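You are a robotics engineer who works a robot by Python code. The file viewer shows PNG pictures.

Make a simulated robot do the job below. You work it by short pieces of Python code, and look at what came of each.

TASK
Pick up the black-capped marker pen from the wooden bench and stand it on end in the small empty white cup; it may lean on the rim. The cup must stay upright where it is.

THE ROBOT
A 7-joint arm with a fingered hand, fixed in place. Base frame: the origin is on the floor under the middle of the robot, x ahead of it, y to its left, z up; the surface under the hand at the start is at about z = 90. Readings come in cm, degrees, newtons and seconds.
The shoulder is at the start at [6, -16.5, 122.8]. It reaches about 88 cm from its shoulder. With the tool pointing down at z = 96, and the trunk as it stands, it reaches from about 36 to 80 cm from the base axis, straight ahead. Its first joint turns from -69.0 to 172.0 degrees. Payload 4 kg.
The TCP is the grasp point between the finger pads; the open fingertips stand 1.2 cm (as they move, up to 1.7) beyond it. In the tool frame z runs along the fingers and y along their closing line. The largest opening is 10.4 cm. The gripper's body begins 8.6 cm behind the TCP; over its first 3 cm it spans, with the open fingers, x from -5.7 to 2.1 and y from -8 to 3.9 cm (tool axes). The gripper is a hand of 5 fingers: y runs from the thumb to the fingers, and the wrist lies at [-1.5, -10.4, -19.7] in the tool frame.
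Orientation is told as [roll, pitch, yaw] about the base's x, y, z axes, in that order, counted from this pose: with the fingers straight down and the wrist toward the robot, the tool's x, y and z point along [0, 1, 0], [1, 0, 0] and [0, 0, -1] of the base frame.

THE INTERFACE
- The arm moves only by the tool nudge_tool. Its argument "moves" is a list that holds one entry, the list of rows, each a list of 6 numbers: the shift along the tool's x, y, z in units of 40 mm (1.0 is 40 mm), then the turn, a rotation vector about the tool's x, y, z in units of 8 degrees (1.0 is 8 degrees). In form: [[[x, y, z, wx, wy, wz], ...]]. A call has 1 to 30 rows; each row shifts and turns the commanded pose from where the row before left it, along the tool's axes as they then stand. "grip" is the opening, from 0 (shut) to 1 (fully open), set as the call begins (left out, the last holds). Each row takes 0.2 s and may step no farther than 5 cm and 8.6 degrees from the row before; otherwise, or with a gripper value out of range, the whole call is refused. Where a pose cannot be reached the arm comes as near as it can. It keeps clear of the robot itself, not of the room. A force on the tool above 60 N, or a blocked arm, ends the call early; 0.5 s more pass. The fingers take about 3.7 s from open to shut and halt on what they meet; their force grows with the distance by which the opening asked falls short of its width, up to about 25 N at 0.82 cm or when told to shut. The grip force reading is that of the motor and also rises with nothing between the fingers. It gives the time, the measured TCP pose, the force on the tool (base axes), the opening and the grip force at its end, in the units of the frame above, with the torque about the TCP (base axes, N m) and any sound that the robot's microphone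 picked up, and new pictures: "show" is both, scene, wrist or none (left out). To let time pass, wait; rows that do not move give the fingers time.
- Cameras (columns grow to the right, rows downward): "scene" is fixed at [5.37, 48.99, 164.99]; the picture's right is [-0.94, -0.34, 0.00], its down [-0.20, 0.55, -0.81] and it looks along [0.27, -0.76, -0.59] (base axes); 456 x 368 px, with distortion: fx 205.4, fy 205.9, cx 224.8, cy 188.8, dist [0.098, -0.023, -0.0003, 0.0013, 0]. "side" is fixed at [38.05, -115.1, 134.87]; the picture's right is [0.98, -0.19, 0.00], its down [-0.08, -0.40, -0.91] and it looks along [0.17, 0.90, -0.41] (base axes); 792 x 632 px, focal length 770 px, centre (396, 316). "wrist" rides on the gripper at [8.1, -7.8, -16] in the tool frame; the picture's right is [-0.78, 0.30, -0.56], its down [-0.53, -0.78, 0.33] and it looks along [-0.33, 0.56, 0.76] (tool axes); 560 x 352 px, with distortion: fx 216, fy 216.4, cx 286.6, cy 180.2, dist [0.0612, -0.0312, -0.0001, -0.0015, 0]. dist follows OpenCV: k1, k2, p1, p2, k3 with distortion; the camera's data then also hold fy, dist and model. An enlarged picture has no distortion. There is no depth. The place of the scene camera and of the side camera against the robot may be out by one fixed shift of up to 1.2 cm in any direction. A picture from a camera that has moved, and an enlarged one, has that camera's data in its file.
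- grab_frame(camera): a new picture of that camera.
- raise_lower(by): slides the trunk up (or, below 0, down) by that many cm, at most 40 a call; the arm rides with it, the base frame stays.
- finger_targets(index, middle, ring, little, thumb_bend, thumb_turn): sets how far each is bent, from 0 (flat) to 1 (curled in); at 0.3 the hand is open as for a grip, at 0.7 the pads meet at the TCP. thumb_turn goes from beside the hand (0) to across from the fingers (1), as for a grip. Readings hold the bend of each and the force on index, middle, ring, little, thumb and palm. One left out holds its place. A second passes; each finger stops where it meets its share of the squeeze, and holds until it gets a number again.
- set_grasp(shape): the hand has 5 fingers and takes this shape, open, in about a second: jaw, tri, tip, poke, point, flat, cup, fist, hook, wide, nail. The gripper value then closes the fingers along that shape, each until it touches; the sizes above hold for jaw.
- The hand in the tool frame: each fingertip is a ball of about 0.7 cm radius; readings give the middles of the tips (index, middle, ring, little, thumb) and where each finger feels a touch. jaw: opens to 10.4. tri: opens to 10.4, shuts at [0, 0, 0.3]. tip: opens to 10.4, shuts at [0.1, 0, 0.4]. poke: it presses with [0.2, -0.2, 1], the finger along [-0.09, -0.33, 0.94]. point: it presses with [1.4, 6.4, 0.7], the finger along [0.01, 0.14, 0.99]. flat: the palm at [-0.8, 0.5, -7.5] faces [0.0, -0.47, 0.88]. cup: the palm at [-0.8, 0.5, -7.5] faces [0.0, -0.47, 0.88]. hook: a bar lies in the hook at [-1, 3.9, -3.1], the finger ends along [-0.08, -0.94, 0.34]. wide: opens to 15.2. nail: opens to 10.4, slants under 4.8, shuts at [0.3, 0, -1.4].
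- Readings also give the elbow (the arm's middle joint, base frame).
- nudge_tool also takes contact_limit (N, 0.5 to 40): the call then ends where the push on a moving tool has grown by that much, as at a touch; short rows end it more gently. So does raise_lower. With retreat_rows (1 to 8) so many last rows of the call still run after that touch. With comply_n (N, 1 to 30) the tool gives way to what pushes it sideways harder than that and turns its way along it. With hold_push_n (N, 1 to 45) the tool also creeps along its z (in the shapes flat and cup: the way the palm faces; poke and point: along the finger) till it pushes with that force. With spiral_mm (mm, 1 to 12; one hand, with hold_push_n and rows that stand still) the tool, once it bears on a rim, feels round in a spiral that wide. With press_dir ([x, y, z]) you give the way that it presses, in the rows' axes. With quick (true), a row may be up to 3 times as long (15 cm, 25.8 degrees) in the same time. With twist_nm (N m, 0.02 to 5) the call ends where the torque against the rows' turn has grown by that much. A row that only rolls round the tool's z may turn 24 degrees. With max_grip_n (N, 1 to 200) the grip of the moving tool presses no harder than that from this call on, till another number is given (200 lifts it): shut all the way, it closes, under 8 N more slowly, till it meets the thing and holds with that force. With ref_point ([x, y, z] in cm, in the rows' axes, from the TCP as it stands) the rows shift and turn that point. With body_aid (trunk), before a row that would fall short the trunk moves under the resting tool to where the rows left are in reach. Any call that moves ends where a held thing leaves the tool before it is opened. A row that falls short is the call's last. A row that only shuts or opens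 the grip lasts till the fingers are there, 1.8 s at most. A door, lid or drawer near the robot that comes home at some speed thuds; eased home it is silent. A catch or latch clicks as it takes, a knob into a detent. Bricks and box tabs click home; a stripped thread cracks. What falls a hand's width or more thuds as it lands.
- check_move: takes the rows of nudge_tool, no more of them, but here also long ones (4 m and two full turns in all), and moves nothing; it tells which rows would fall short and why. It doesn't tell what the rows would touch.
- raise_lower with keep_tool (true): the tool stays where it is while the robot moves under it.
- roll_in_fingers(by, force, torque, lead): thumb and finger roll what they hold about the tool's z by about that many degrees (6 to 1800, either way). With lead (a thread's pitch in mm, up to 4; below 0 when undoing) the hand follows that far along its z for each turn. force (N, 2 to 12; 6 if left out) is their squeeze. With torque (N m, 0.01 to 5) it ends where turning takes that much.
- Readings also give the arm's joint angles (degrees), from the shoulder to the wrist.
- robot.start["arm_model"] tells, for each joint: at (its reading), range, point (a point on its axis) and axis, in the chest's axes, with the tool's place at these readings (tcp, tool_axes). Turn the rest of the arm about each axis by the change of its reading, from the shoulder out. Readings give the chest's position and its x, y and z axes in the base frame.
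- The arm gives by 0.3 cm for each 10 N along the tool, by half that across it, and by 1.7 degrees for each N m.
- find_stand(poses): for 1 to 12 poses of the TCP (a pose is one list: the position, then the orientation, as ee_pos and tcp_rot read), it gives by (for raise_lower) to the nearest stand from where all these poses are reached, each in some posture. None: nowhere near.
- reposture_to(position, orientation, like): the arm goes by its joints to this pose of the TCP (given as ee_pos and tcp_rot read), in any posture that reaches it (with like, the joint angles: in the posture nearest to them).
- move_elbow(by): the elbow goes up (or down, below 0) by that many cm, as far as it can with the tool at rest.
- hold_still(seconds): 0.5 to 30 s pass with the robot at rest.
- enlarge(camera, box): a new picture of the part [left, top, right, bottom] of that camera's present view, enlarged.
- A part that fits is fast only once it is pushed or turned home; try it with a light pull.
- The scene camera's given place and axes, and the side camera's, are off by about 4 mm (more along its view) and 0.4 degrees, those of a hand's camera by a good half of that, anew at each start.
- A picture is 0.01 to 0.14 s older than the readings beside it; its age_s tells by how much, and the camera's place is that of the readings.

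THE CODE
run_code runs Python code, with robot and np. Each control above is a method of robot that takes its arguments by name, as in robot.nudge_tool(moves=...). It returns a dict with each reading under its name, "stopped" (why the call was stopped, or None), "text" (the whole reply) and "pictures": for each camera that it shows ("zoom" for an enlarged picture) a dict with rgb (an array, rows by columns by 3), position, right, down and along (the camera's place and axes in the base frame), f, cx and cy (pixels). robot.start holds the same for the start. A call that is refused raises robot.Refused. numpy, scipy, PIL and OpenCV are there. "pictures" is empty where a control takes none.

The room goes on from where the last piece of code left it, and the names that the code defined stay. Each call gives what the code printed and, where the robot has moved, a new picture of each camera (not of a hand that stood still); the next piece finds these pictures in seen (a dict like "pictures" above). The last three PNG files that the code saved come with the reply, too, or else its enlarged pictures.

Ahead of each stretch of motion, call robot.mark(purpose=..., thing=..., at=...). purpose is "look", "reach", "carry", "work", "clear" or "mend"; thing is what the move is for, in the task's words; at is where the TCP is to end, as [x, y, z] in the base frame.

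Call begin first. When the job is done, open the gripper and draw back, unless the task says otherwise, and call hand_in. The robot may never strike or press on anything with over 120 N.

Request:
begin()

```text
The code runs in /workdir/runs/start0.
clock: 0.0
ee_pos: [44.89, -5.52, 115.97]
tcp_rot: [0.2, 0.0, 0.0]
ft_force: [0.4, -1.2, -0.6]
ft_torque: [-0.03, -0.01, -0.01]
opening: 10.37
gripper_force: 0.1
shape: jaw
bend: [0.3, 0.3, 0.3, 0.3, 0.3, 0.97]
finger forces: [0.0, 0.0, 0.0, 0.0, 0.0, 0.1]
fingertips: [[0.55, 5.77, 0.25], [-1.05, 5.91, 0.39], [-2.77, 5.92, -0.08], [-4.31, 5.67, -1.86], [0.0, -5.92, 0.25]]
joint angles: [95.4, 40.8, -68.8, 128.2, -109.3, 103.6, -99.4]
elbow: [32.65, -37.37, 125.83]
trunk travel left (down, up): [-72.3, 18.7]
chest position: [0.3, -0.3, 122.77]
chest axes: [[1.0, 0.0, -0.0024], [0.0, 1.0, 0.0023], [0.0024, -0.0023, 1.0]]
at 0 s; pictures: scene, wrist, side
```

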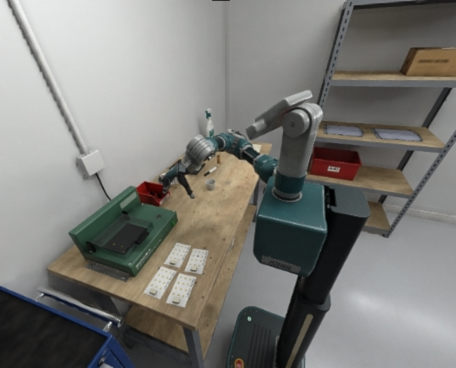

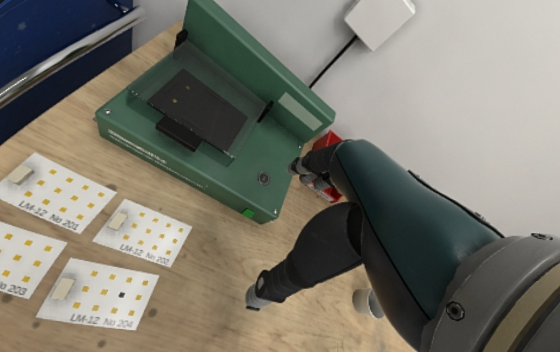

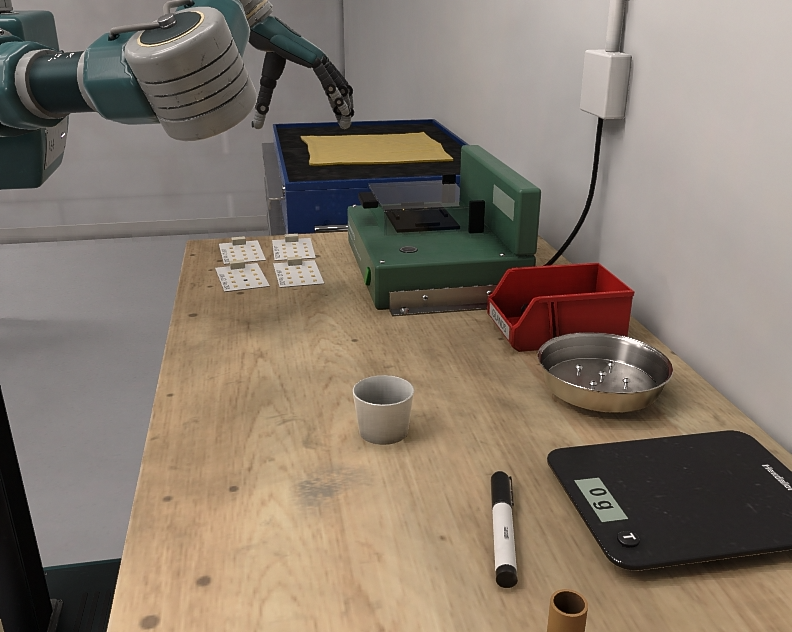

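```python
print(robot.start.keys())
print(robot.start['arm_model'])
for k,v in robot.start['pictures'].items():
    print(k,{a:b for a,b in v.items() if a!='rgb'})
from PIL import Image
z1=robot.enlarge(camera='side',box=[440,450,600,610])['pictures']['zoom']
z2=robot.enlarge(camera='side',box=[320,350,450,470])['pictures']['zoom']
z3=robot.enlarge(camera='scene',box=[180,140,250,210])['pictures']['zoom']
for i,z in enumerate([z1,z2,z3]):
    Image.fromarray(z['rgb']).save(f'z{i}.png'); print({a:b for a,b in z.items() if a!='rgb'}, z['rgb'].shape)
```

```text
dict_keys(['stopped', 'text', 'clock', 'ee_pos', 'tcp_rot', 'ft_force', 'ft_torque', 'opening', 'gripper_force', 'shape', 'bend', 'finger forces', 'fingertips', 'joint angles', 'elbow', 'trunk travel left (down, up)', 'chest position', 'chest axes', 'pictures', 'arm_model'])
{'at': [95.36, 40.77, -68.81, 128.17, -109.32, 103.61, -99.36], 'range': [[-66.0, 170.0], [-23.0, 147.0], [-147.0, 147.0], [2.0, 144.0], [-164.0, 164.0], [-115.0, 115.0], [-172.0, 172.0]], 'point': [[5.71, -9.22, 0.03], [5.71, -16.22, 0.04], [13.4, -22.88, 0.8], [32.48, -37.0, 3.39], [34.2, -27.33, 6.91], [33.84, -6.46, 13.04], [37.17, -6.46, 8.66]], 'axis': [[0.0, -1.0, 0.0023], [0.0957, -0.0023, -0.9954], [0.7539, -0.6528, 0.074], [-0.3242, -0.2717, 0.9061], [-0.0166, 0.9594, 0.2817], [-0.7853, 0.1619, -0.5976], [0.6054, -0.0012, -0.7959]], 'slides': [False, False, False, False, False, False, False], 'tcp': [44.38, -4.98, -6.64], 'tool_axes': [[0.0002, 1.0, -0.0013], [1.0, -0.0002, 0.0046], [0.0046, -0.0013, -1.0]]}
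scene {'position': array([  5.37,  48.99, 164.99]), 'right': array([-0.9403, -0.3404,  0.    ]), 'down': array([-0.2007,  0.5544, -0.8076]), 'along': array([ 0.2749, -0.7594, -0.5897]), 'f': 205.4, 'cx': 224.8, 'cy': 188.8, 'fy': 205.9, 'dist': array([ 0.098 , -0.023 , -0.0003,  0.0013,  0.    ]), 'model': 'radial', 'age_s': 0.127}
wrist {'position': array([ 37.15,   2.44, 131.94]), 'right': array([ 0.2973, -0.7775,  0.554 ]), 'down': array([-0.7762, -0.5348, -0.3339]), 'along': array([ 0.556 , -0.3307, -0.7625]), 'f': 216.0, 'cx': 286.6, 'cy': 180.2, 'fy': 216.4, 'dist': array([ 0.0612, -0.0312, -0.0001, -0.0015,  0.    ]), 'model': 'radial', 'age_s': 0.036}
side {'position': array([  38.05, -115.1 ,  134.87]), 'right': array([ 0.9822, -0.1876,  0.    ]), 'down': array([-0.0762, -0.3992, -0.9137]), 'along': array([ 0.1714,  0.8975, -0.4064]), 'f': 769.8, 'cx': 396.0, 'cy': 316.0, 'age_s': 0.086}
{'position': array([  38.05, -115.1 ,  134.87]), 'right': array([ 0.9822, -0.1876,  0.    ]), 'down': array([-0.0762, -0.3992, -0.9137]), 'along': array([ 0.1714,  0.8975, -0.4064]), 'f': 3040.7, 'cx': -93.8, 'cy': -529.3, 'age_s': 0.086} (632, 792, 3)
{'position': array([  38.05, -115.1 ,  134.87]), 'right': array([ 0.9822, -0.1876,  0.    ]), 'down': array([-0.0762, -0.3992, -0.9137]), 'along': array([ 0.1714,  0.8975, -0.4064]), 'f': 4054.2, 'cx': 453.9, 'cy': -179.1, 'age_s': 0.086} (632, 792, 3)
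{'position': array([  5.37,  48.99, 164.99]), 'right': array([-0.9403, -0.3404,  0.    ]), 'down': array([-0.2007,  0.5544, -0.8076]), 'along': array([ 0.2749, -0.7594, -0.5897]), 'f': 1100.5, 'cx': 279.9, 'cy': 259.3, 'age_s': 0.127} (373, 456, 3)
at 0 s; pictures: z0.png, z1.png, z2.png
```

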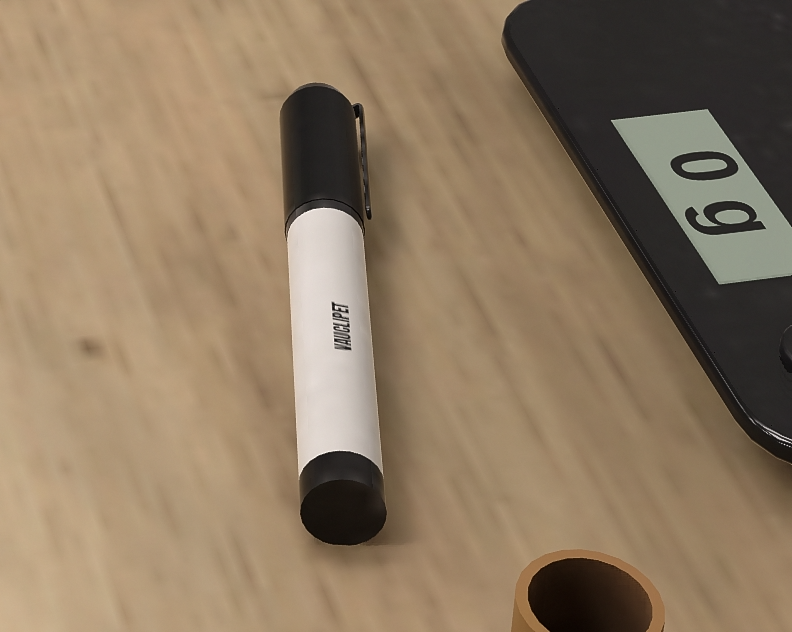

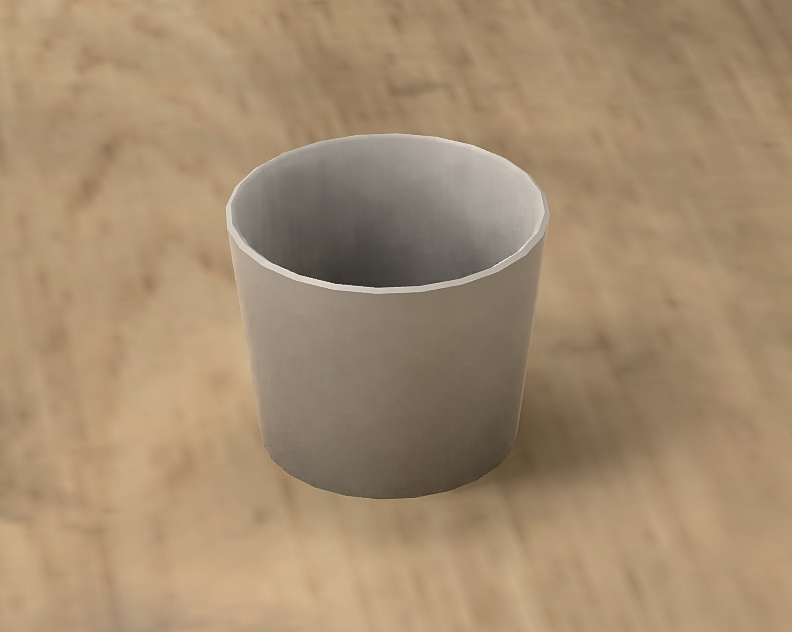

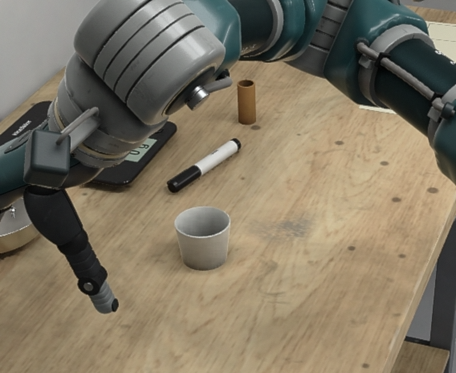

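```python
import cv2
def ray(p,u,v):
    if 'dist' in p:
        K=np.array([[p['f'],0,p['cx']],[0,p.get('fy',p['f']),p['cy']],[0,0,1]])
        x,y=cv2.undistortPoints(np.array([[[u,v]]],float),K,np.array(p['dist']))[0,0]
    else:
        x=(u-p['cx'])/p['f'];y=(v-p['cy'])/p['f']
    d=x*np.array(p['right'])+y*np.array(p['down'])+np.array(p['along'])
    return np.array(p['position'],float),d/np.linalg.norm(d)
def onz(p,u,v,z):
    o,d=ray(p,u,v);return o+d*(z-o[2])/d[2]
def tri(*rs):
    A=np.zeros((3,3));b=np.zeros(3)
    for o,d in rs:
        M=np.eye(3)-np.outer(d,d);A+=M;b+=M@o
    x=np.linalg.solve(A,b)
    return x,[np.linalg.norm(np.cross(x-o,d)) for o,d in rs]
def proj(p,X):
    X=np.atleast_2d(X)-np.array(p['position'])
    c=np.stack([X@p['right'],X@p['down'],X@p['along']],1)
    K=np.array([[p['f'],0,p['cx']],[0,p.get('fy',p['f']),p['cy']],[0,0,1]])
    return cv2.projectPoints(c,np.zeros(3),np.zeros(3),K,np.array(p.get('dist',np.zeros(5)),float))[0][:,0]
np.set_printoptions(precision=2,suppress=True)
z4=robot.enlarge(camera='scene',box=[195,150,235,195])['pictures']['zoom']
z5=robot.enlarge(camera='wrist',box=[335,270,405,335])['pictures']['zoom']
z6=robot.enlarge(camera='scene',box=[130,100,290,250])['pictures']['zoom']
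for i,z in enumerate([z4,z5,z6]):
    im=Image.fromarray(z['rgb']);im.resize((im.width*2,im.height*2),Image.LANCZOS).save(f'z{i}.png'); print({a:b for a,b in z.items() if a!='rgb'}, z['rgb'].shape)
print(tri(ray(z2,388,211),ray(z3,202.5,221)))
print(tri(ray(z1,343,512),ray(z3,238,143)))
print(tri(ray(z1,316,105),ray(z3,171,187)))
```

```text
{'position': array([  5.37,  48.99, 164.99]), 'right': array([-0.94, -0.34,  0.  ]), 'down': array([-0.2 ,  0.55, -0.81]), 'along': array([ 0.27, -0.76, -0.59]), 'f': 1710.0, 'cx': 309.4, 'cy': 320.9, 'age_s': 0.127} (373, 456, 3)
{'position': array([ 37.15,   2.44, 131.94]), 'right': array([ 0.3 , -0.78,  0.55]), 'down': array([-0.78, -0.53, -0.33]), 'along': array([ 0.56, -0.33, -0.76]), 'f': 1198.1, 'cx': -174.2, 'cy': -488.0, 'age_s': 0.036} (350, 560, 3)
{'position': array([  5.37,  48.99, 164.99]), 'right': array([-0.94, -0.34,  0.  ]), 'down': array([-0.2 ,  0.55, -0.81]), 'along': array([ 0.27, -0.76, -0.59]), 'f': 518.6, 'cx': 264.1, 'cy': 219.6, 'age_s': 0.127} (373, 456, 3)
(array([ 49.51, -45.63,  94.78]), [np.float64(0.5394383861350327), np.float64(0.5394383861350425)])
(array([ 55.06, -70.2 ,  90.55]), [np.float64(0.5938080115339907), np.float64(0.5938080115339833)])
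(array([ 58.83, -56.99,  90.61]), [np.float64(0.5146749751045386), np.float64(0.5146749751045224)])
at 0 s; pictures: z0.png, z1.png, z2.png
```

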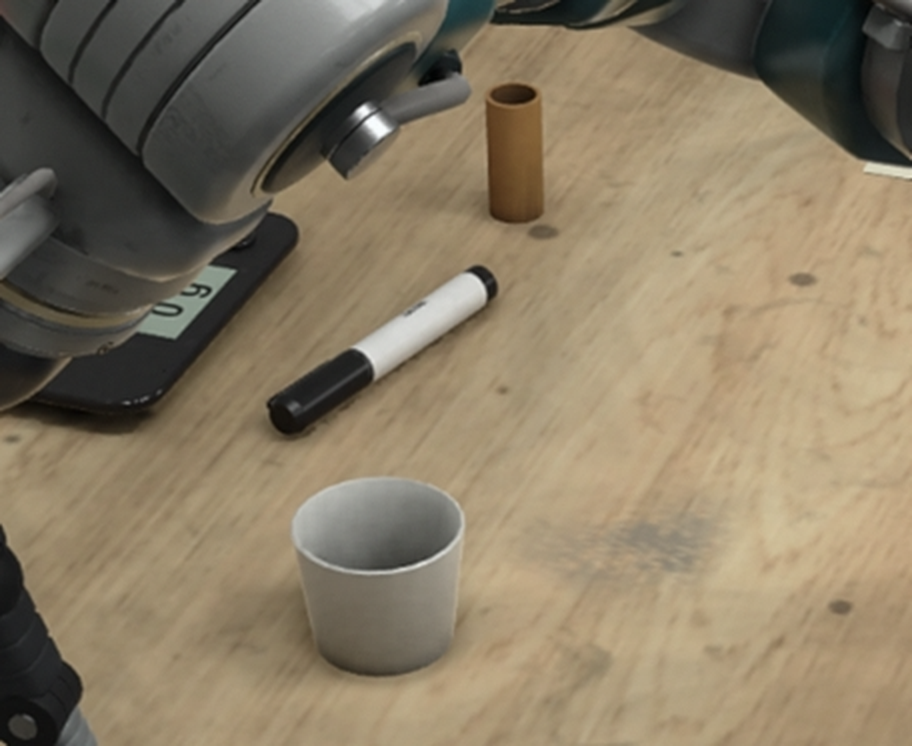

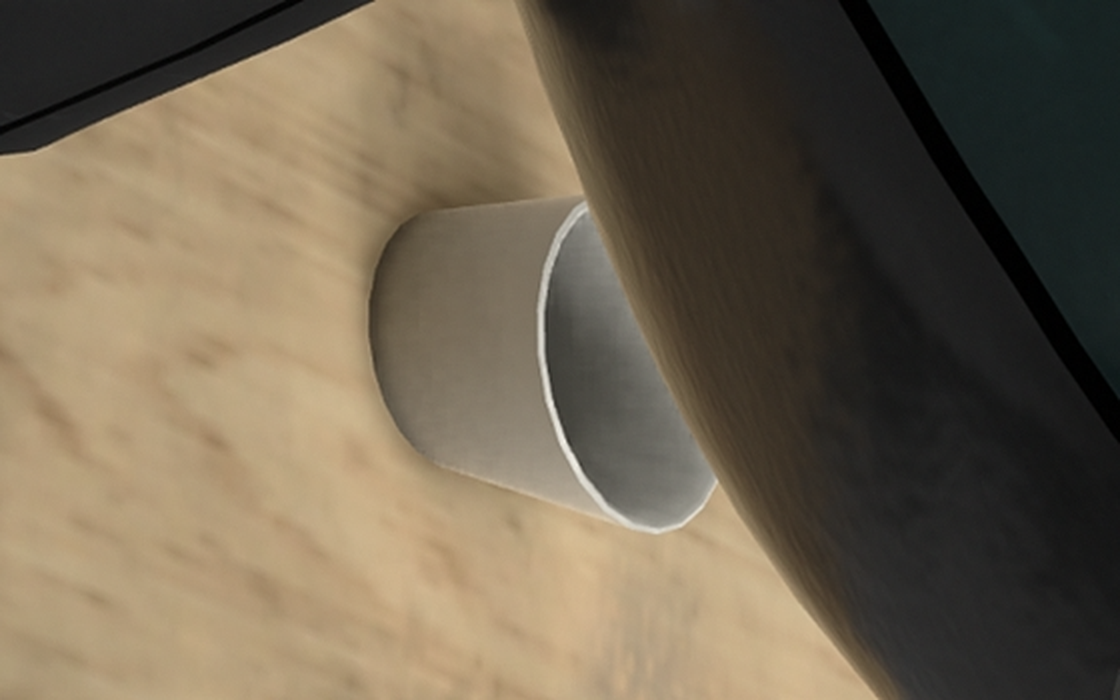

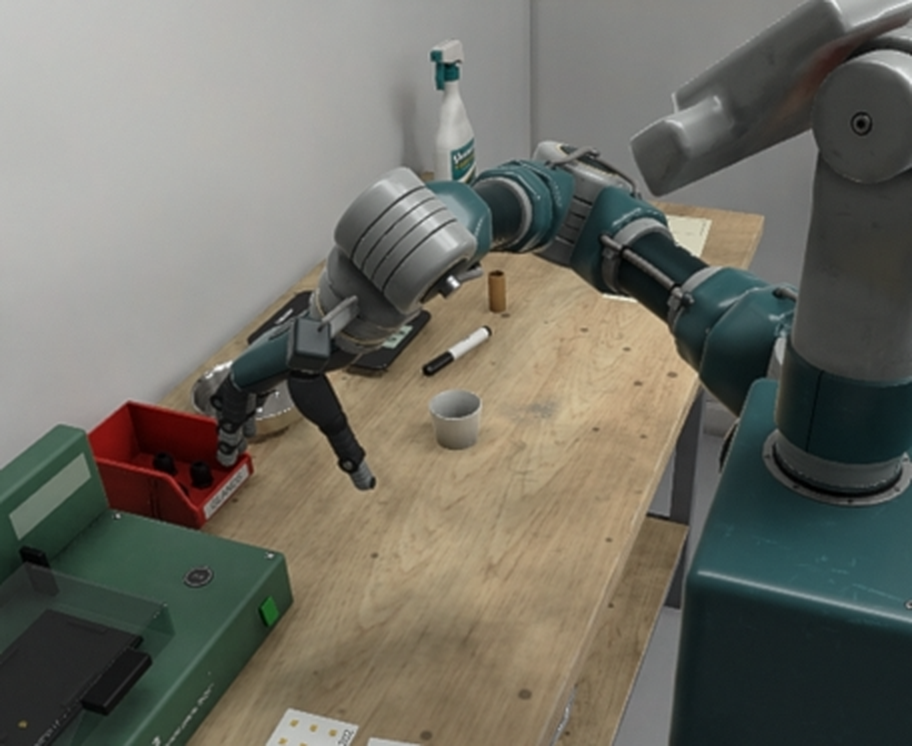

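```python
def zoom(cam,box,name=None,s=1):
    z=robot.enlarge(camera=cam,box=[int(b) for b in box])['pictures']['zoom']
    if name:
        im=Image.fromarray(z['rgb']);im.resize((int(im.width*s),int(im.height*s)),Image.LANCZOS).save(name)
    return z
b1=zoom('side',[205,210,340,310],'z0.png',1.5)
b2=zoom('scene',[138,236,214,312],'z1.png',2)
b3=zoom('wrist',[0,140,210,340],'z2.png',2)
```

```text
at 0 s; pictures: z0.png, z1.png, z2.png
```

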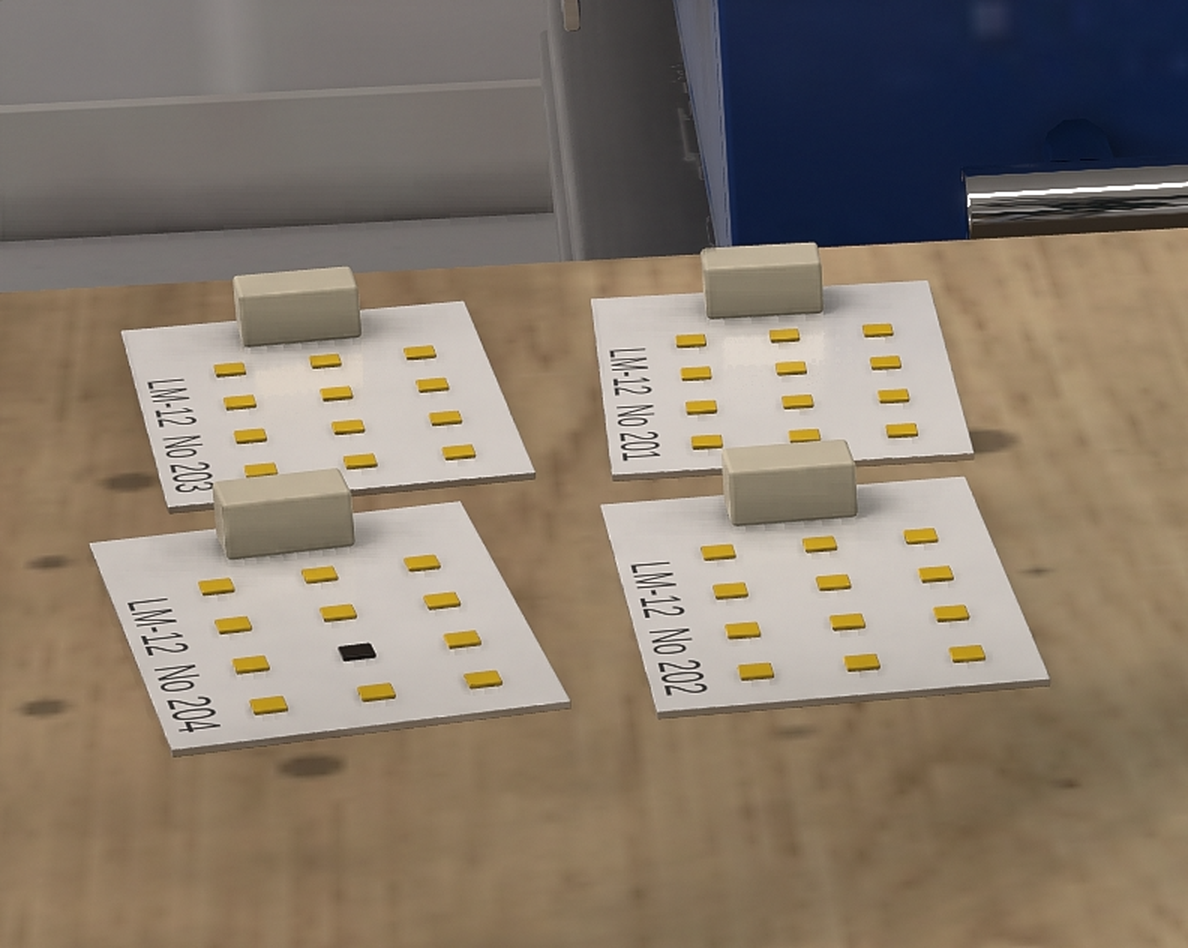

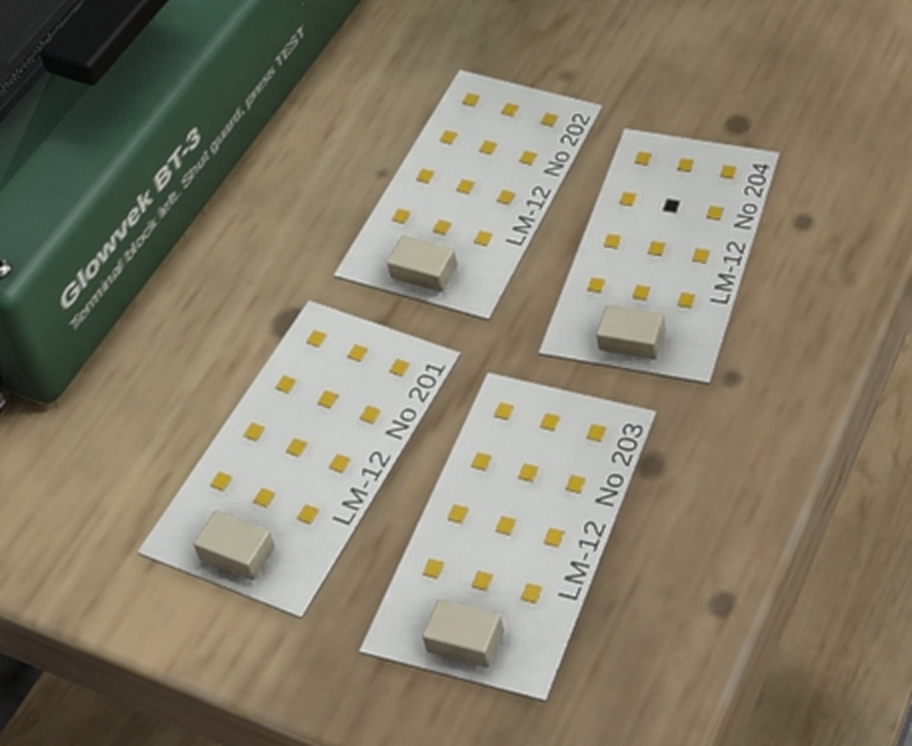

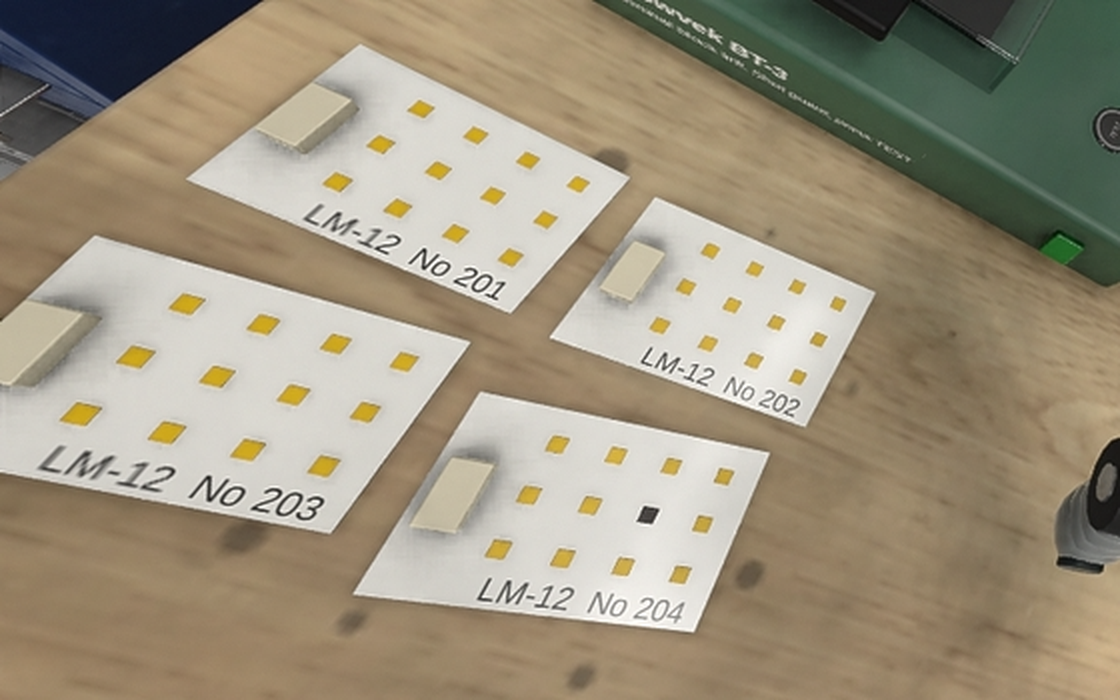

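```python
from scipy.spatial.transform import Rotation as Ro, Slerp
from PIL import ImageDraw
R0=np.array([[0,1,0],[1,0,0],[0,0,-1.]]).T
def Rof(rpy): return Ro.from_euler('xyz',rpy,degrees=True).as_matrix()@R0
def rpyof(R): return Ro.from_matrix(R@R0.T).as_euler('xyz',degrees=True)
def tipsw(r): return np.array(r['ee_pos'])+np.array(r['fingertips'])@Rof(r['tcp_rot']).T
def over(z,pts,name,s=1,rad=3):
    im=Image.fromarray(z['rgb']);im=im.resize((int(im.width*s),int(im.height*s)),Image.LANCZOS)
    d=ImageDraw.Draw(im)
    for u,v in proj(z,pts)*s: d.ellipse([u-rad,v-rad,u+rad,v+rad],outline=(255,0,0))
    im.save(name)
st=robot.start
T=tipsw(st);print(T)
h1=zoom('side',[220,0,380,140]);over(h1,T,'z0.png',1.5)
h2=zoom('scene',[150,135,225,205]);over(h2,T,'z1.png',2)
h3=zoom('wrist',[220,130,400,330]);over(h3,T,'z2.png',2)
```

```text
[[ 50.66  -4.97 115.72]
 [ 50.8   -6.57 115.58]
 [ 50.81  -8.29 116.04]
 [ 50.56  -9.84 117.81]
 [ 38.97  -5.52 115.72]]
at 0 s; pictures: z0.png, z1.png, z2.png
```

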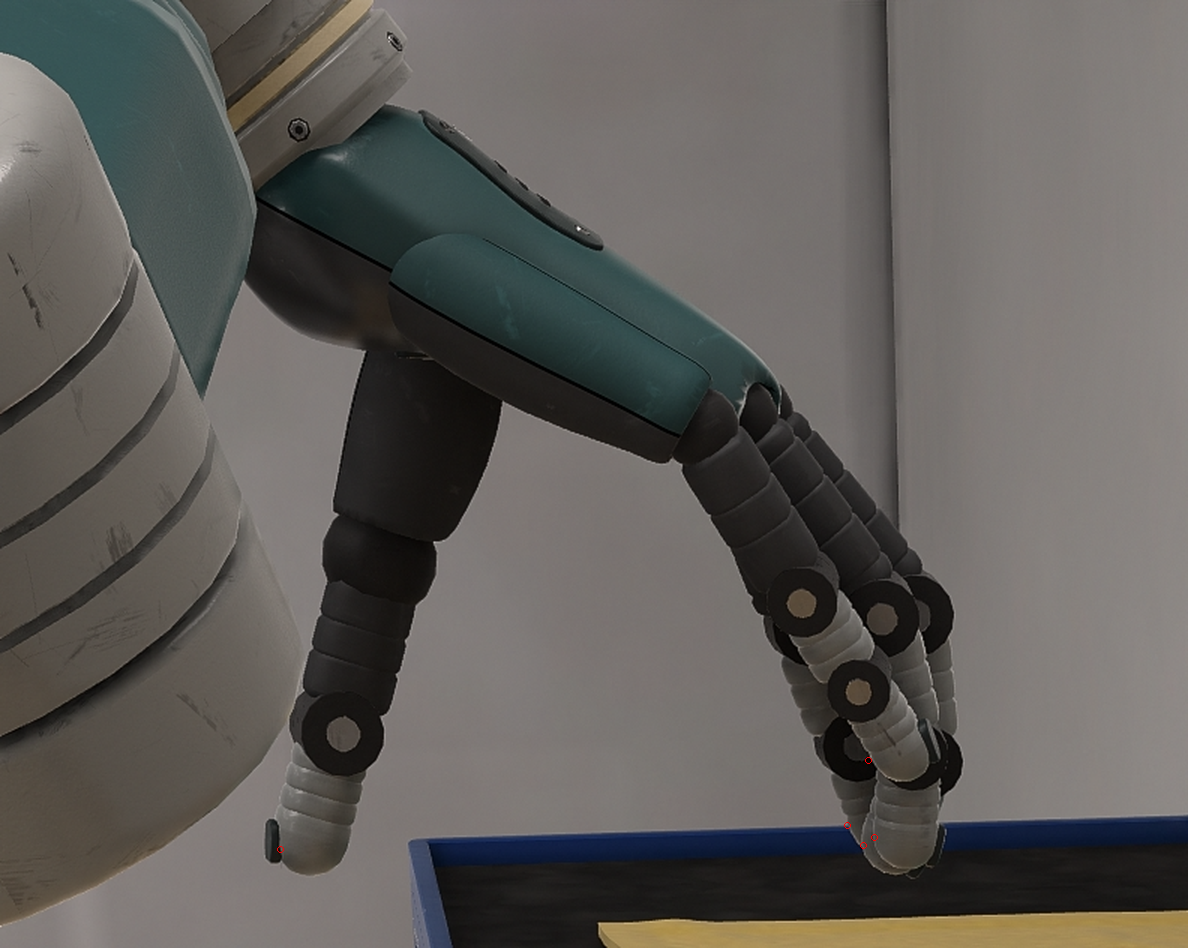

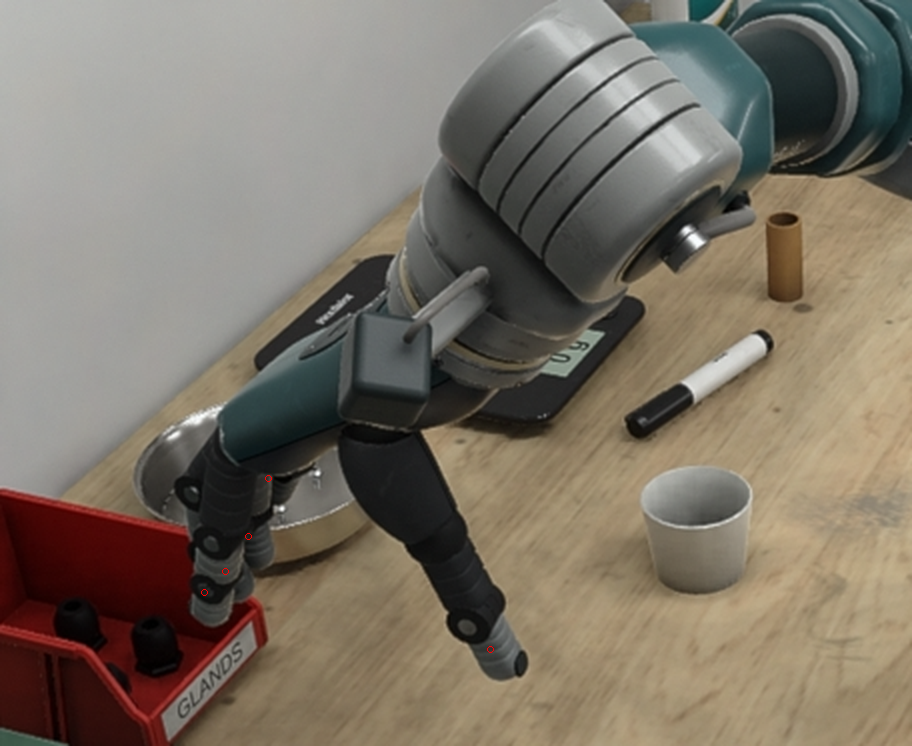

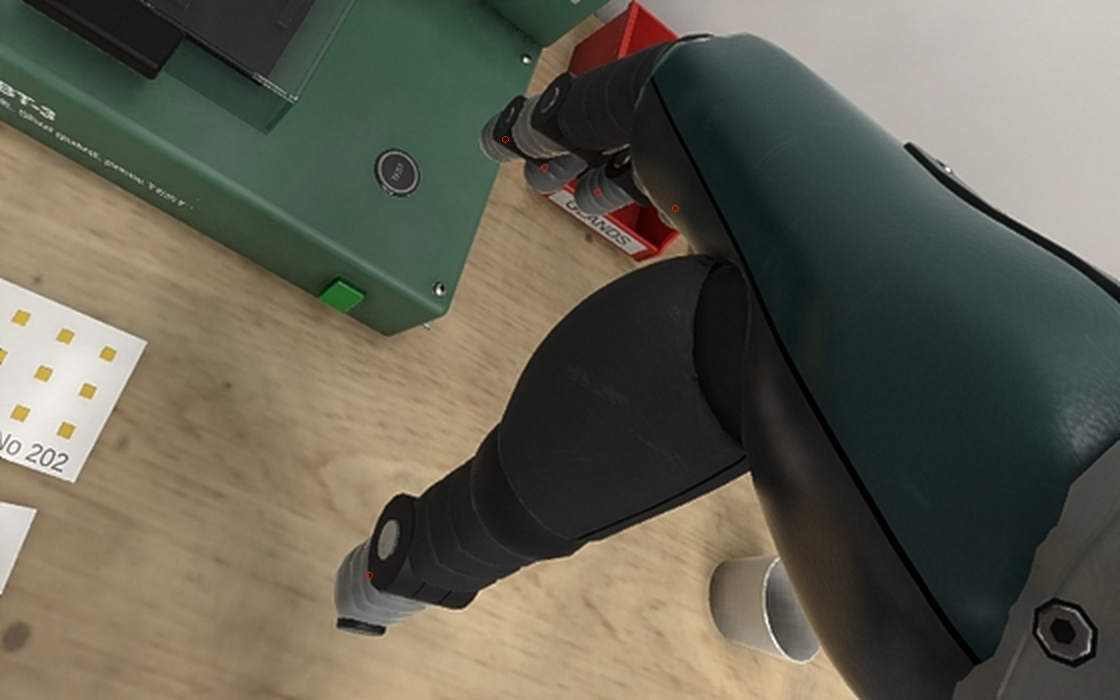

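```python
from scipy.optimize import least_squares
def tag(p,cam): p=dict(p);p['cam']=cam;return p
b1,h1,z1,z2=[tag(p,'side') for p in (b1,h1,z1,z2)]
b2,h2,z3,z4,z6=[tag(p,'scene') for p in (b2,h2,z3,z4,z6)]
b3,h3,z5=[tag(p,'wrist') for p in (b3,h3,z5)]
CI={'side':0,'scene':1,'wrist':2}
def corr(p,c):
    i=CI[p['cam']];A=np.array([p['right'],p['down'],p['along']]).T
    A2=A@Ro.from_rotvec(np.radians(c[6*i+3:6*i+6])).as_matrix()
    q=dict(p);q['position']=np.array(p['position'])+A@c[6*i:6*i+3]+(c[18:21] if i<2 else 0)
    q['right'],q['down'],q['along']=A2.T;return q
def pj(p,X):
    X=np.atleast_2d(X)-p['position'];w=X@p['along']
    return np.stack([p['cx']+p['f']*(X@p['right'])/w,p['cy']+p['f']*(X@p['down'])/w],1)
S=[(90,543),(459,502),(570,702),(173,750),(601,505),(965,477),(1049,679),(659,712),(591,299),(927,280),(973,453),(613,473),(464,301),(535,472),(169,507)]
C=[(710,381),(540,353),(625,129),(779,152),(488,318),(335,275),(461,70),(601,105),(302,616),(139,552),(309,301),(460,352),(360,651),(489,373),(656,410)]
W=[(354,594),(481,392),(769,452),(694,631),(551,338),(656,198),(875,292),(806,426),(187,179),(360,44),(629,177),(512,313),(96,236),(470,342),(331,533)]
flat=[(0.16,[(b1,np.array(s)/1.5),(b2,np.array(c)/2),(b3,np.array(w)/2)]) for s,c,w in zip(S,C,W)]
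flat.append((0,[(z1,np.array([90,347])),(z4,np.array([502,390])/2)]))
flat.append((0,[(b1,np.array([311,766])/1.5),(b2,np.array([738,124])/2),(b3,np.array([749,574])/2)]))
known=[(T[4],h1,np.array([315,842])/1.5),(T[3],h1,np.array([904,752])/1.5),(T[4],h2,np.array([501,660])/2),(T[0],h2,np.array([211,607])/2),(T[4],h3,np.array([368,588])/2),(T[0],h3,np.array([503,140])/2),(T[1],h3,np.array([547,171])/2)]
rimobs=[(z2,np.array([(227,210),(236,185),(282,152),(388,133),(470,145),(528,174),(549,215),(540,243),(495,273),(380,293),(300,283),(240,248)])),
 (z4,np.array([(292,527),(310,495),(380,477),(445,493),(465,522),(445,555),(380,574),(315,560)])/2),
 (z5,np.array([(583,202),(548,250),(537,320),(548,410),(580,485),(620,523),(658,533),(700,510)])/2)]
baseobs=[(z2,np.array([(270,458),(312,487),(385,499),(460,488),(503,461)])),(z4,np.array([(325,660),(380,676),(440,658)])/2),(z5,np.array([(400,228),(376,265),(368,320),(380,390),(412,447)])/2)]
def solve():
    def res(x):
        c=x[:21];zt=x[21];cx,cy,h,rt,rb=x[22:27];P=x[27:].reshape(-1,2)
        r=[c[:3]/[.35,.35,.6],c[3:6]/.35,c[6:9]/[.35,.35,.6],c[9:12]/.35,c[12:15]/[.2,.2,.3],c[15:18]/.25,c[18:21]/.6,[(zt-90)/.6]]
        cache={}
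        def cc(p):
            if id(p) not in cache: cache[id(p)]=corr(p,c)
            return cache[id(p)]
        for (dz,ob),xy in zip(flat,P):
            X=np.r_[xy,zt+dz]
            for p,uv in ob:
                q=cc(p);r.append((pj(q,X)[0]-uv)/p['f']*((X-q['position'])@q['along'])/0.05)
        for X,p,uv in known:
            q=cc(p);r.append((pj(q,X)[0]-uv)/p['f']*((X-q['position'])@q['along'])/0.08)
        for obs,z,rad in((rimobs,zt+h,rt),(baseobs,zt,rb)):
            for p,uvs in obs:
                q=cc(p);r.append([(np.linalg.norm(onz(q,u,v,z)[:2]-[cx,cy])-rad)/0.1 for u,v in uvs])
        return np.concatenate(r)
    x0=np.r_[np.zeros(21),90,49.5,-45.6,5.3,3.2,2.6,np.concatenate([onz(ob[0][0],*ob[0][1],90)[:2] for dz,ob in flat])]
    s=least_squares(res,x0);sd=np.sqrt(np.diag(np.linalg.inv(s.jac.T@s.jac)))
    print('cost',s.cost,len(s.fun),'cam',s.x[:21]);print('table,cup',s.x[21:27],sd[21:27]);return s.x
X=solve();cal=X[:21];zt=X[21]
print('tail',tri(ray(corr(z1,cal),343,512),ray(corr(z4,cal),483/2,281/2)), onz(corr(z1,cal),343,512,zt+.9))
print('cap',tri(ray(corr(z1,cal),316,112),ray(corr(z4,cal),285/2,417/2)),onz(corr(z1,cal),316,112,zt+.9))
print('cap/barrel top',onz(corr(z1,cal),324,208,zt+1.8))
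print('tube',tri(ray(corr(z1,cal),589,598),ray(corr(z4,cal),514/2,94/2)))
sd=corr(tag(st['pictures']['side'],'side'),cal)
for n,uv,z in [('scale',(548,455),1.5),('scale',(620,567),1.5),('edge',(110,630),0),('edge',(187,240),0),('bowl',(605,360),3.5)]: print(n,onz(sd,*uv,zt+z))
```

```text
cost 13.794380073392906 177 cam [-0.02  0.11  0.43  0.16 -0.34 -0.26  0.02 -0.12  0.07  0.24 -0.24  0.42
  0.09 -0.15  0.23 -0.24 -0.2   0.27  0.03 -0.01 -0.21]
table,cup [ 90.04  49.54 -45.65   5.02   3.19   2.58] [0.12 0.1  0.17 0.04 0.02 0.04]
tail (array([ 55.25, -70.06,  90.93]), [np.float64(0.012706306030570932), np.float64(0.01270630603058692)]) [ 55.26 -70.06  90.94]
cap (array([ 58.75, -57.14,  90.96]), [np.float64(0.004669775355938617), np.float64(0.00466977535594131)]) [ 58.76 -57.12  90.94]
cap/barrel top [ 57.43 -61.8   91.84]
tube (array([ 56.75, -77.89,  95.89]), [np.float64(0.0441621624925275), np.float64(0.0441621624925431)])
scale [ 64.28 -55.07  91.54]
scale [ 64.31 -70.94  91.54]
edge [ 25.09 -68.88  90.04]
edge [24.83 24.77 90.04]
bowl [ 76.57 -40.54  93.54]
at 0 s; pictures: none, as the robot has not moved
```

```python
AM=st['arm_model']
def fk(q,chest=None,cax=None):
    chest=np.array(st['chest position'] if chest is None else chest);CA=np.array(st['chest axes'] if cax is None else cax).T
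    R=np.eye(3);t=np.zeros(3);pts=[]
    for i in range(7):
        p=np.array(AM['point'][i]);a=np.array(AM['axis'][i]);pts.append(R@p+t)
        Ri=Ro.from_rotvec(a/np.linalg.norm(a)*np.radians(q[i]-AM['at'][i])).as_matrix()
        t=t+R@(p-Ri@p);R=R@Ri
    return chest+CA@(R@AM['tcp']+t),CA@R@np.array(AM['tool_axes']).T,chest+np.array(pts)@CA.T
lo,hi=np.array(AM['range']).T
def ik(p,R,q0):
    def f(q):
        a,b,_=fk(q);return np.r_[(a-p),Ro.from_matrix(b@R.T).as_rotvec()*30,(q-q0)*0.005]
    s=least_squares(f,np.clip(q0,lo+.1,hi-.1),bounds=(lo,hi));return s.x,np.linalg.norm(s.fun[:6])
def rows_from(poses,p,R):
    rows=[]
    for p2,R2 in poses:
        rows.append([float(v) for v in np.r_[R.T@(p2-p)/4,np.degrees(Ro.from_matrix(R.T@R2).as_rotvec())/8]]);p,R=p2,R2
    return rows
def ease(n,k=0.25):
    t=(np.arange(n)+.5)/n;v=np.minimum(1,np.minimum(t,1-t)/k+0.15);s=np.cumsum(v);return np.clip(s/s[-1],0,1)
def bez(P,s):
    P=[np.array(p,float) for p in P]
    while len(P)>1: P=[a*(1-s)+b*s for a,b in zip(P[:-1],P[1:])]
    return P[0]
def path(P,Ra,Rb,n,k=0.25,r0=0,r1=1):
    sl=Slerp([0,1],Ro.from_matrix([Ra,Rb]))
    return [(bez(P,s),sl(float(np.clip((s-r0)/(r1-r0),0,1))).as_matrix()) for s in ease(n,k)]
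tail=np.array([55.25,-70.06,90.91]);u=np.array([3.5,12.92,0]);u/=np.linalg.norm(u);up=np.array([0,0,1.])
cup=np.array([49.54,-45.65,90.04])
def Rgrasp(a):
    a=np.radians(a);x=u*np.cos(a)-up*np.sin(a);z=-up*np.cos(a)-u*np.sin(a);return np.array([x,np.cross(z,x),z]).T
def Rplace(a,h):
    a=np.radians(a);d=np.array([np.cos(np.radians(h)),np.sin(np.radians(h)),0]);x=up*np.cos(a)+d*np.sin(a);z=d*np.cos(a)-up*np.sin(a);return np.array([x,np.cross(z,x),z]).T
p0=np.array(st['ee_pos']);Rs=Rof(st['tcp_rot']);q0=np.array(st['joint angles'])
for a in (20,30):
    Rg=Rgrasp(a);pg=tail+8.3*u+[0,0,.3]
    ps=path([p0,pg+[0,5,22],pg],Rs,Rg,24,r1=.8);q=q0
    for p,R in ps: q,e=ik(p,R,q)
    print(a,'grasp',rpyof(Rg),q,e,'pen in tool',Rg.T@u,'elbow',fk(q)[2][3]);qg=q
    print(robot.check_move(moves=[rows_from(ps,p0,Rs)])['text'])
    for h in (-105,-80,-60,-40,-20,0,20):
        Rp=Rplace(a,h);q=qg;Q=[]
        ps2=path([pg,pg+[0,0,14],cup+[0,0,17]],Rg,Rp,14)+[(cup+[0,0,13],Rp),(cup+[0,0,8.8],Rp)]
        for p,R in ps2: q,e=ik(p,R,q);Q.append(q)
        print(' h',h,'rot',round(np.degrees(Ro.from_matrix(Rp@Rg.T).magnitude())),q,round(e,2),'elbow',fk(q)[2][3],'travel',np.abs(np.diff([qg]+Q,axis=0)).sum().round())
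        print('   ',robot.check_move(moves=[rows_from(ps[2::3]+ps2,p0,Rs)])['text'][:300])
```

```text
20 grasp [-20.     0.   -15.16] [  67.67   70.67  -80.96   63.26 -121.52   43.29 -163.14] 0.00011023295353661943 pen in tool [ 0.94 -0.   -0.34] elbow [ 18.26 -47.94 118.07]
every row is in reach
fingertips at the last pose, as now bent (base frame): [[63.1, -63.0, 90.8], [62.7, -64.6, 91.3], [62.4, -66.0, 92.3], [62.0, -66.7, 94.6], [51.6, -60.5, 91.1]]
 h -105 rot 180 [  93.09   27.5  -147.     50.57  -80.05  115.     49.85] 2.72 elbow [ 36.71 -31.25 122.74] travel 712.0
    would fall short: row 18, 19, 20, 21, 22, 23, 24 (row 18: joint 3, 6 at its end (1 is at the shoulder); short by 1.6 cm and 10.0 degrees; another posture of the arm reaches the last pose; with body_aid the robot looks for a place from which the rows are in reach)
fingertips at the last pose, as now 
 h -80 rot 162 [ 100.13   32.72 -146.61   75.94  -97.71  111.34   52.36] 0.0 elbow [ 35.04 -33.97 126.26] travel 679.0
    would fall short: row 20, 21, 22 (row 20: joint 3, 6 at its end (1 is at the shoulder); short by 1.8 cm and 8.0 degrees; another posture of the arm reaches the last pose; with body_aid the robot looks for a place from which the rows are in reach)
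fingertips at the last pose, as now bent (base frame)
 h -60 rot 148 [ 103.05   41.77 -144.82   95.2  -118.75  109.79   51.77] 0.0 elbow [ 31.83 -38.31 127.07] travel 673.0
    every row is in reach
fingertips at the last pose, as now bent (base frame): [[44.7, -48.8, 99.4], [44.4, -48.5, 97.7], [43.9, -47.6, 96.3], [42.9, -45.6, 95.5], [54.7, -42.7, 98.8]]
 h -40 rot 135 [  97.25   58.2  -134.44  109.97 -149.97  110.72   38.75] 0.0 elbow [ 25.16 -44.66 123.79] travel 633.0
    would fall short: row 16, 17 (row 16: joint 3, 5 at its end (1 is at the shoulder); short by 0.5 cm and 3.0 degrees; another posture of the arm reaches the last pose; with body_aid the robot looks for a place from which the rows are in reach)
fingertips at the last pose, as now bent (base frame): [[
 h -20 rot 123 [ -60.52  128.56    8.84  119.16 -159.59   91.39   50.48] 0.0 elbow [ 25.64 -42.91 131.59] travel 680.0
    would fall short: row 17, 18, 19, 20, 21, 22, 23, 24 (row 17: joint 5 at its end (1 is at the shoulder); short by 1.3 cm and 6.0 degrees; another posture of the arm reaches the last pose; with body_aid the robot looks for a place from which the rows are in reach)
fingertips at the last pose, as now 
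 h 0 rot 112 [ 162.26  147.   -147.    119.28 -164.     49.58  -75.11] 6.56 elbow [ -0.9  -35.95  95.66] travel 595.0
    would fall short: row 19, 20, 21, 22, 23, 24 (row 19: joint 3, 5 at its end (1 is at the shoulder); short by 1.7 cm and 7.0 degrees; another posture of the arm reaches the last pose; with body_aid the robot looks for a place from which the rows are in reach)
fingertips at the last pose, as now bent 
 h 20 rot 102 [ 158.97  147.   -147.    115.36 -150.97   35.22  -90.5 ] 0.85 elbow [ -2.45 -35.95  96.11] travel 613.0
    would fall short: row 23, 24 (row 23: joint 3, 5 at its end (1 is at the shoulder); short by 1.1 cm and 0.0 degrees; another posture of the arm reaches the last pose; with body_aid the robot looks for a place from which the rows are in reach)
fingertips at the last pose, as now bent (base frame): [[
30 grasp [-30.    -0.   -15.16] [  68.49   69.4   -84.     66.96 -136.01   47.78 -154.58] 9.208681270617327e-05 pen in tool [ 0.87 -0.   -0.5 ] elbow [ 18.94 -47.64 117.89]
every row is in reach
fingertips at the last pose, as now bent (base frame): [[63.1, -63.1, 90.8], [62.7, -64.6, 91.5], [62.4, -65.8, 92.7], [62.1, -66.1, 95.1], [51.6, -60.5, 91.1]]
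 h -105 rot 180 [  95.68   28.17 -147.     49.42  -75.22  115.     43.33] 0.51 elbow [ 36.51 -31.61 124.11] travel 634.0
    would fall short: row 18, 19, 20, 21, 22, 23, 24 (row 18: joint 3, 6 at its end (1 is at the shoulder); short by 1.0 cm and 5.0 degrees; another posture of the arm reaches the last pose; with body_aid the robot looks for a place from which the rows are in reach)
fingertips at the last pose, as now b
 h -80 rot 162 [ 103.44   36.13 -144.44   77.79  -95.25  108.69   45.34] 0.0 elbow [ 33.76 -35.62 127.72] travel 588.0
    every row is in reach
fingertips at the last pose, as now bent (base frame): [[43.8, -47.1, 99.3], [43.6, -46.4, 97.7], [43.4, -45.2, 96.5], [43.2, -42.8, 96.1], [55.3, -44.7, 98.8]]
 h -60 rot 148 [ 104.31   46.88 -138.99   96.25 -117.75  108.83   41.5 ] 0.0 elbow [ 29.82 -40.44 127.28] travel 568.0
    every row is in reach
fingertips at the last pose, as now bent (base frame): [[44.7, -48.9, 99.3], [44.3, -48.3, 97.8], [43.7, -47.3, 96.5], [42.7, -45.1, 96.1], [54.7, -42.7, 98.8]]
 h -40 rot 135 [  93.6    63.42 -122.69  110.71 -147.58  109.58   25.19] 0.0 elbow [ 22.76 -46.17 122.74] travel 506.0
    every row is in reach
fingertips at the last pose, as now bent (base frame): [[46.2, -50.4, 99.3], [45.5, -49.9, 97.8], [44.6, -49.2, 96.5], [42.9, -47.5, 96.1], [53.4, -41.2, 98.8]]
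 h -20 rot 123 [ 106.     73.59 -138.86  120.02 -164.     93.18   16.78] 0.01 elbow [ 16.87 -48.76 124.31] travel 473.0
    every row is in reach
fingertips at the last pose, as now bent (base frame): [[48.0, -51.2, 99.3], [47.2, -51.0, 97.7], [46.1, -50.6, 96.5], [43.9, -49.6, 96.1], [51.6, -40.1, 98.8]]
 h 0 rot 112 [ -49.35  147.    -14.04  122.43 -164.     66.6    58.47] 2.98 elbow [ 28.7  -35.44 139.7 ] travel 619.0
    would fall short: row 21, 22, 23, 24 (row 21: joint 5 at its end (1 is at the shoulder); short by 1.4 cm and 5.0 degrees; another posture of the arm reaches the last pose; with body_aid the robot looks for a place from which the rows are in reach)
fingertips at the last pose, as now bent (base frame
 h 20 rot 102 [ 136.56  117.86 -147.    117.76 -164.     36.97  -51.24] 1.43 elbow [ -3.04 -47.08 110.77] travel 485.0
    would fall short: row 24 (row 24: joint 3, 5 at its end (1 is at the shoulder); short by 2.6 cm and 0.0 degrees; another posture of the arm reaches the last pose; with body_aid the robot looks for a place from which the rows are in reach)
fingertips at the last pose, as now bent (base frame): [[51.9
at 0 s; pictures: scene, wrist, side
```

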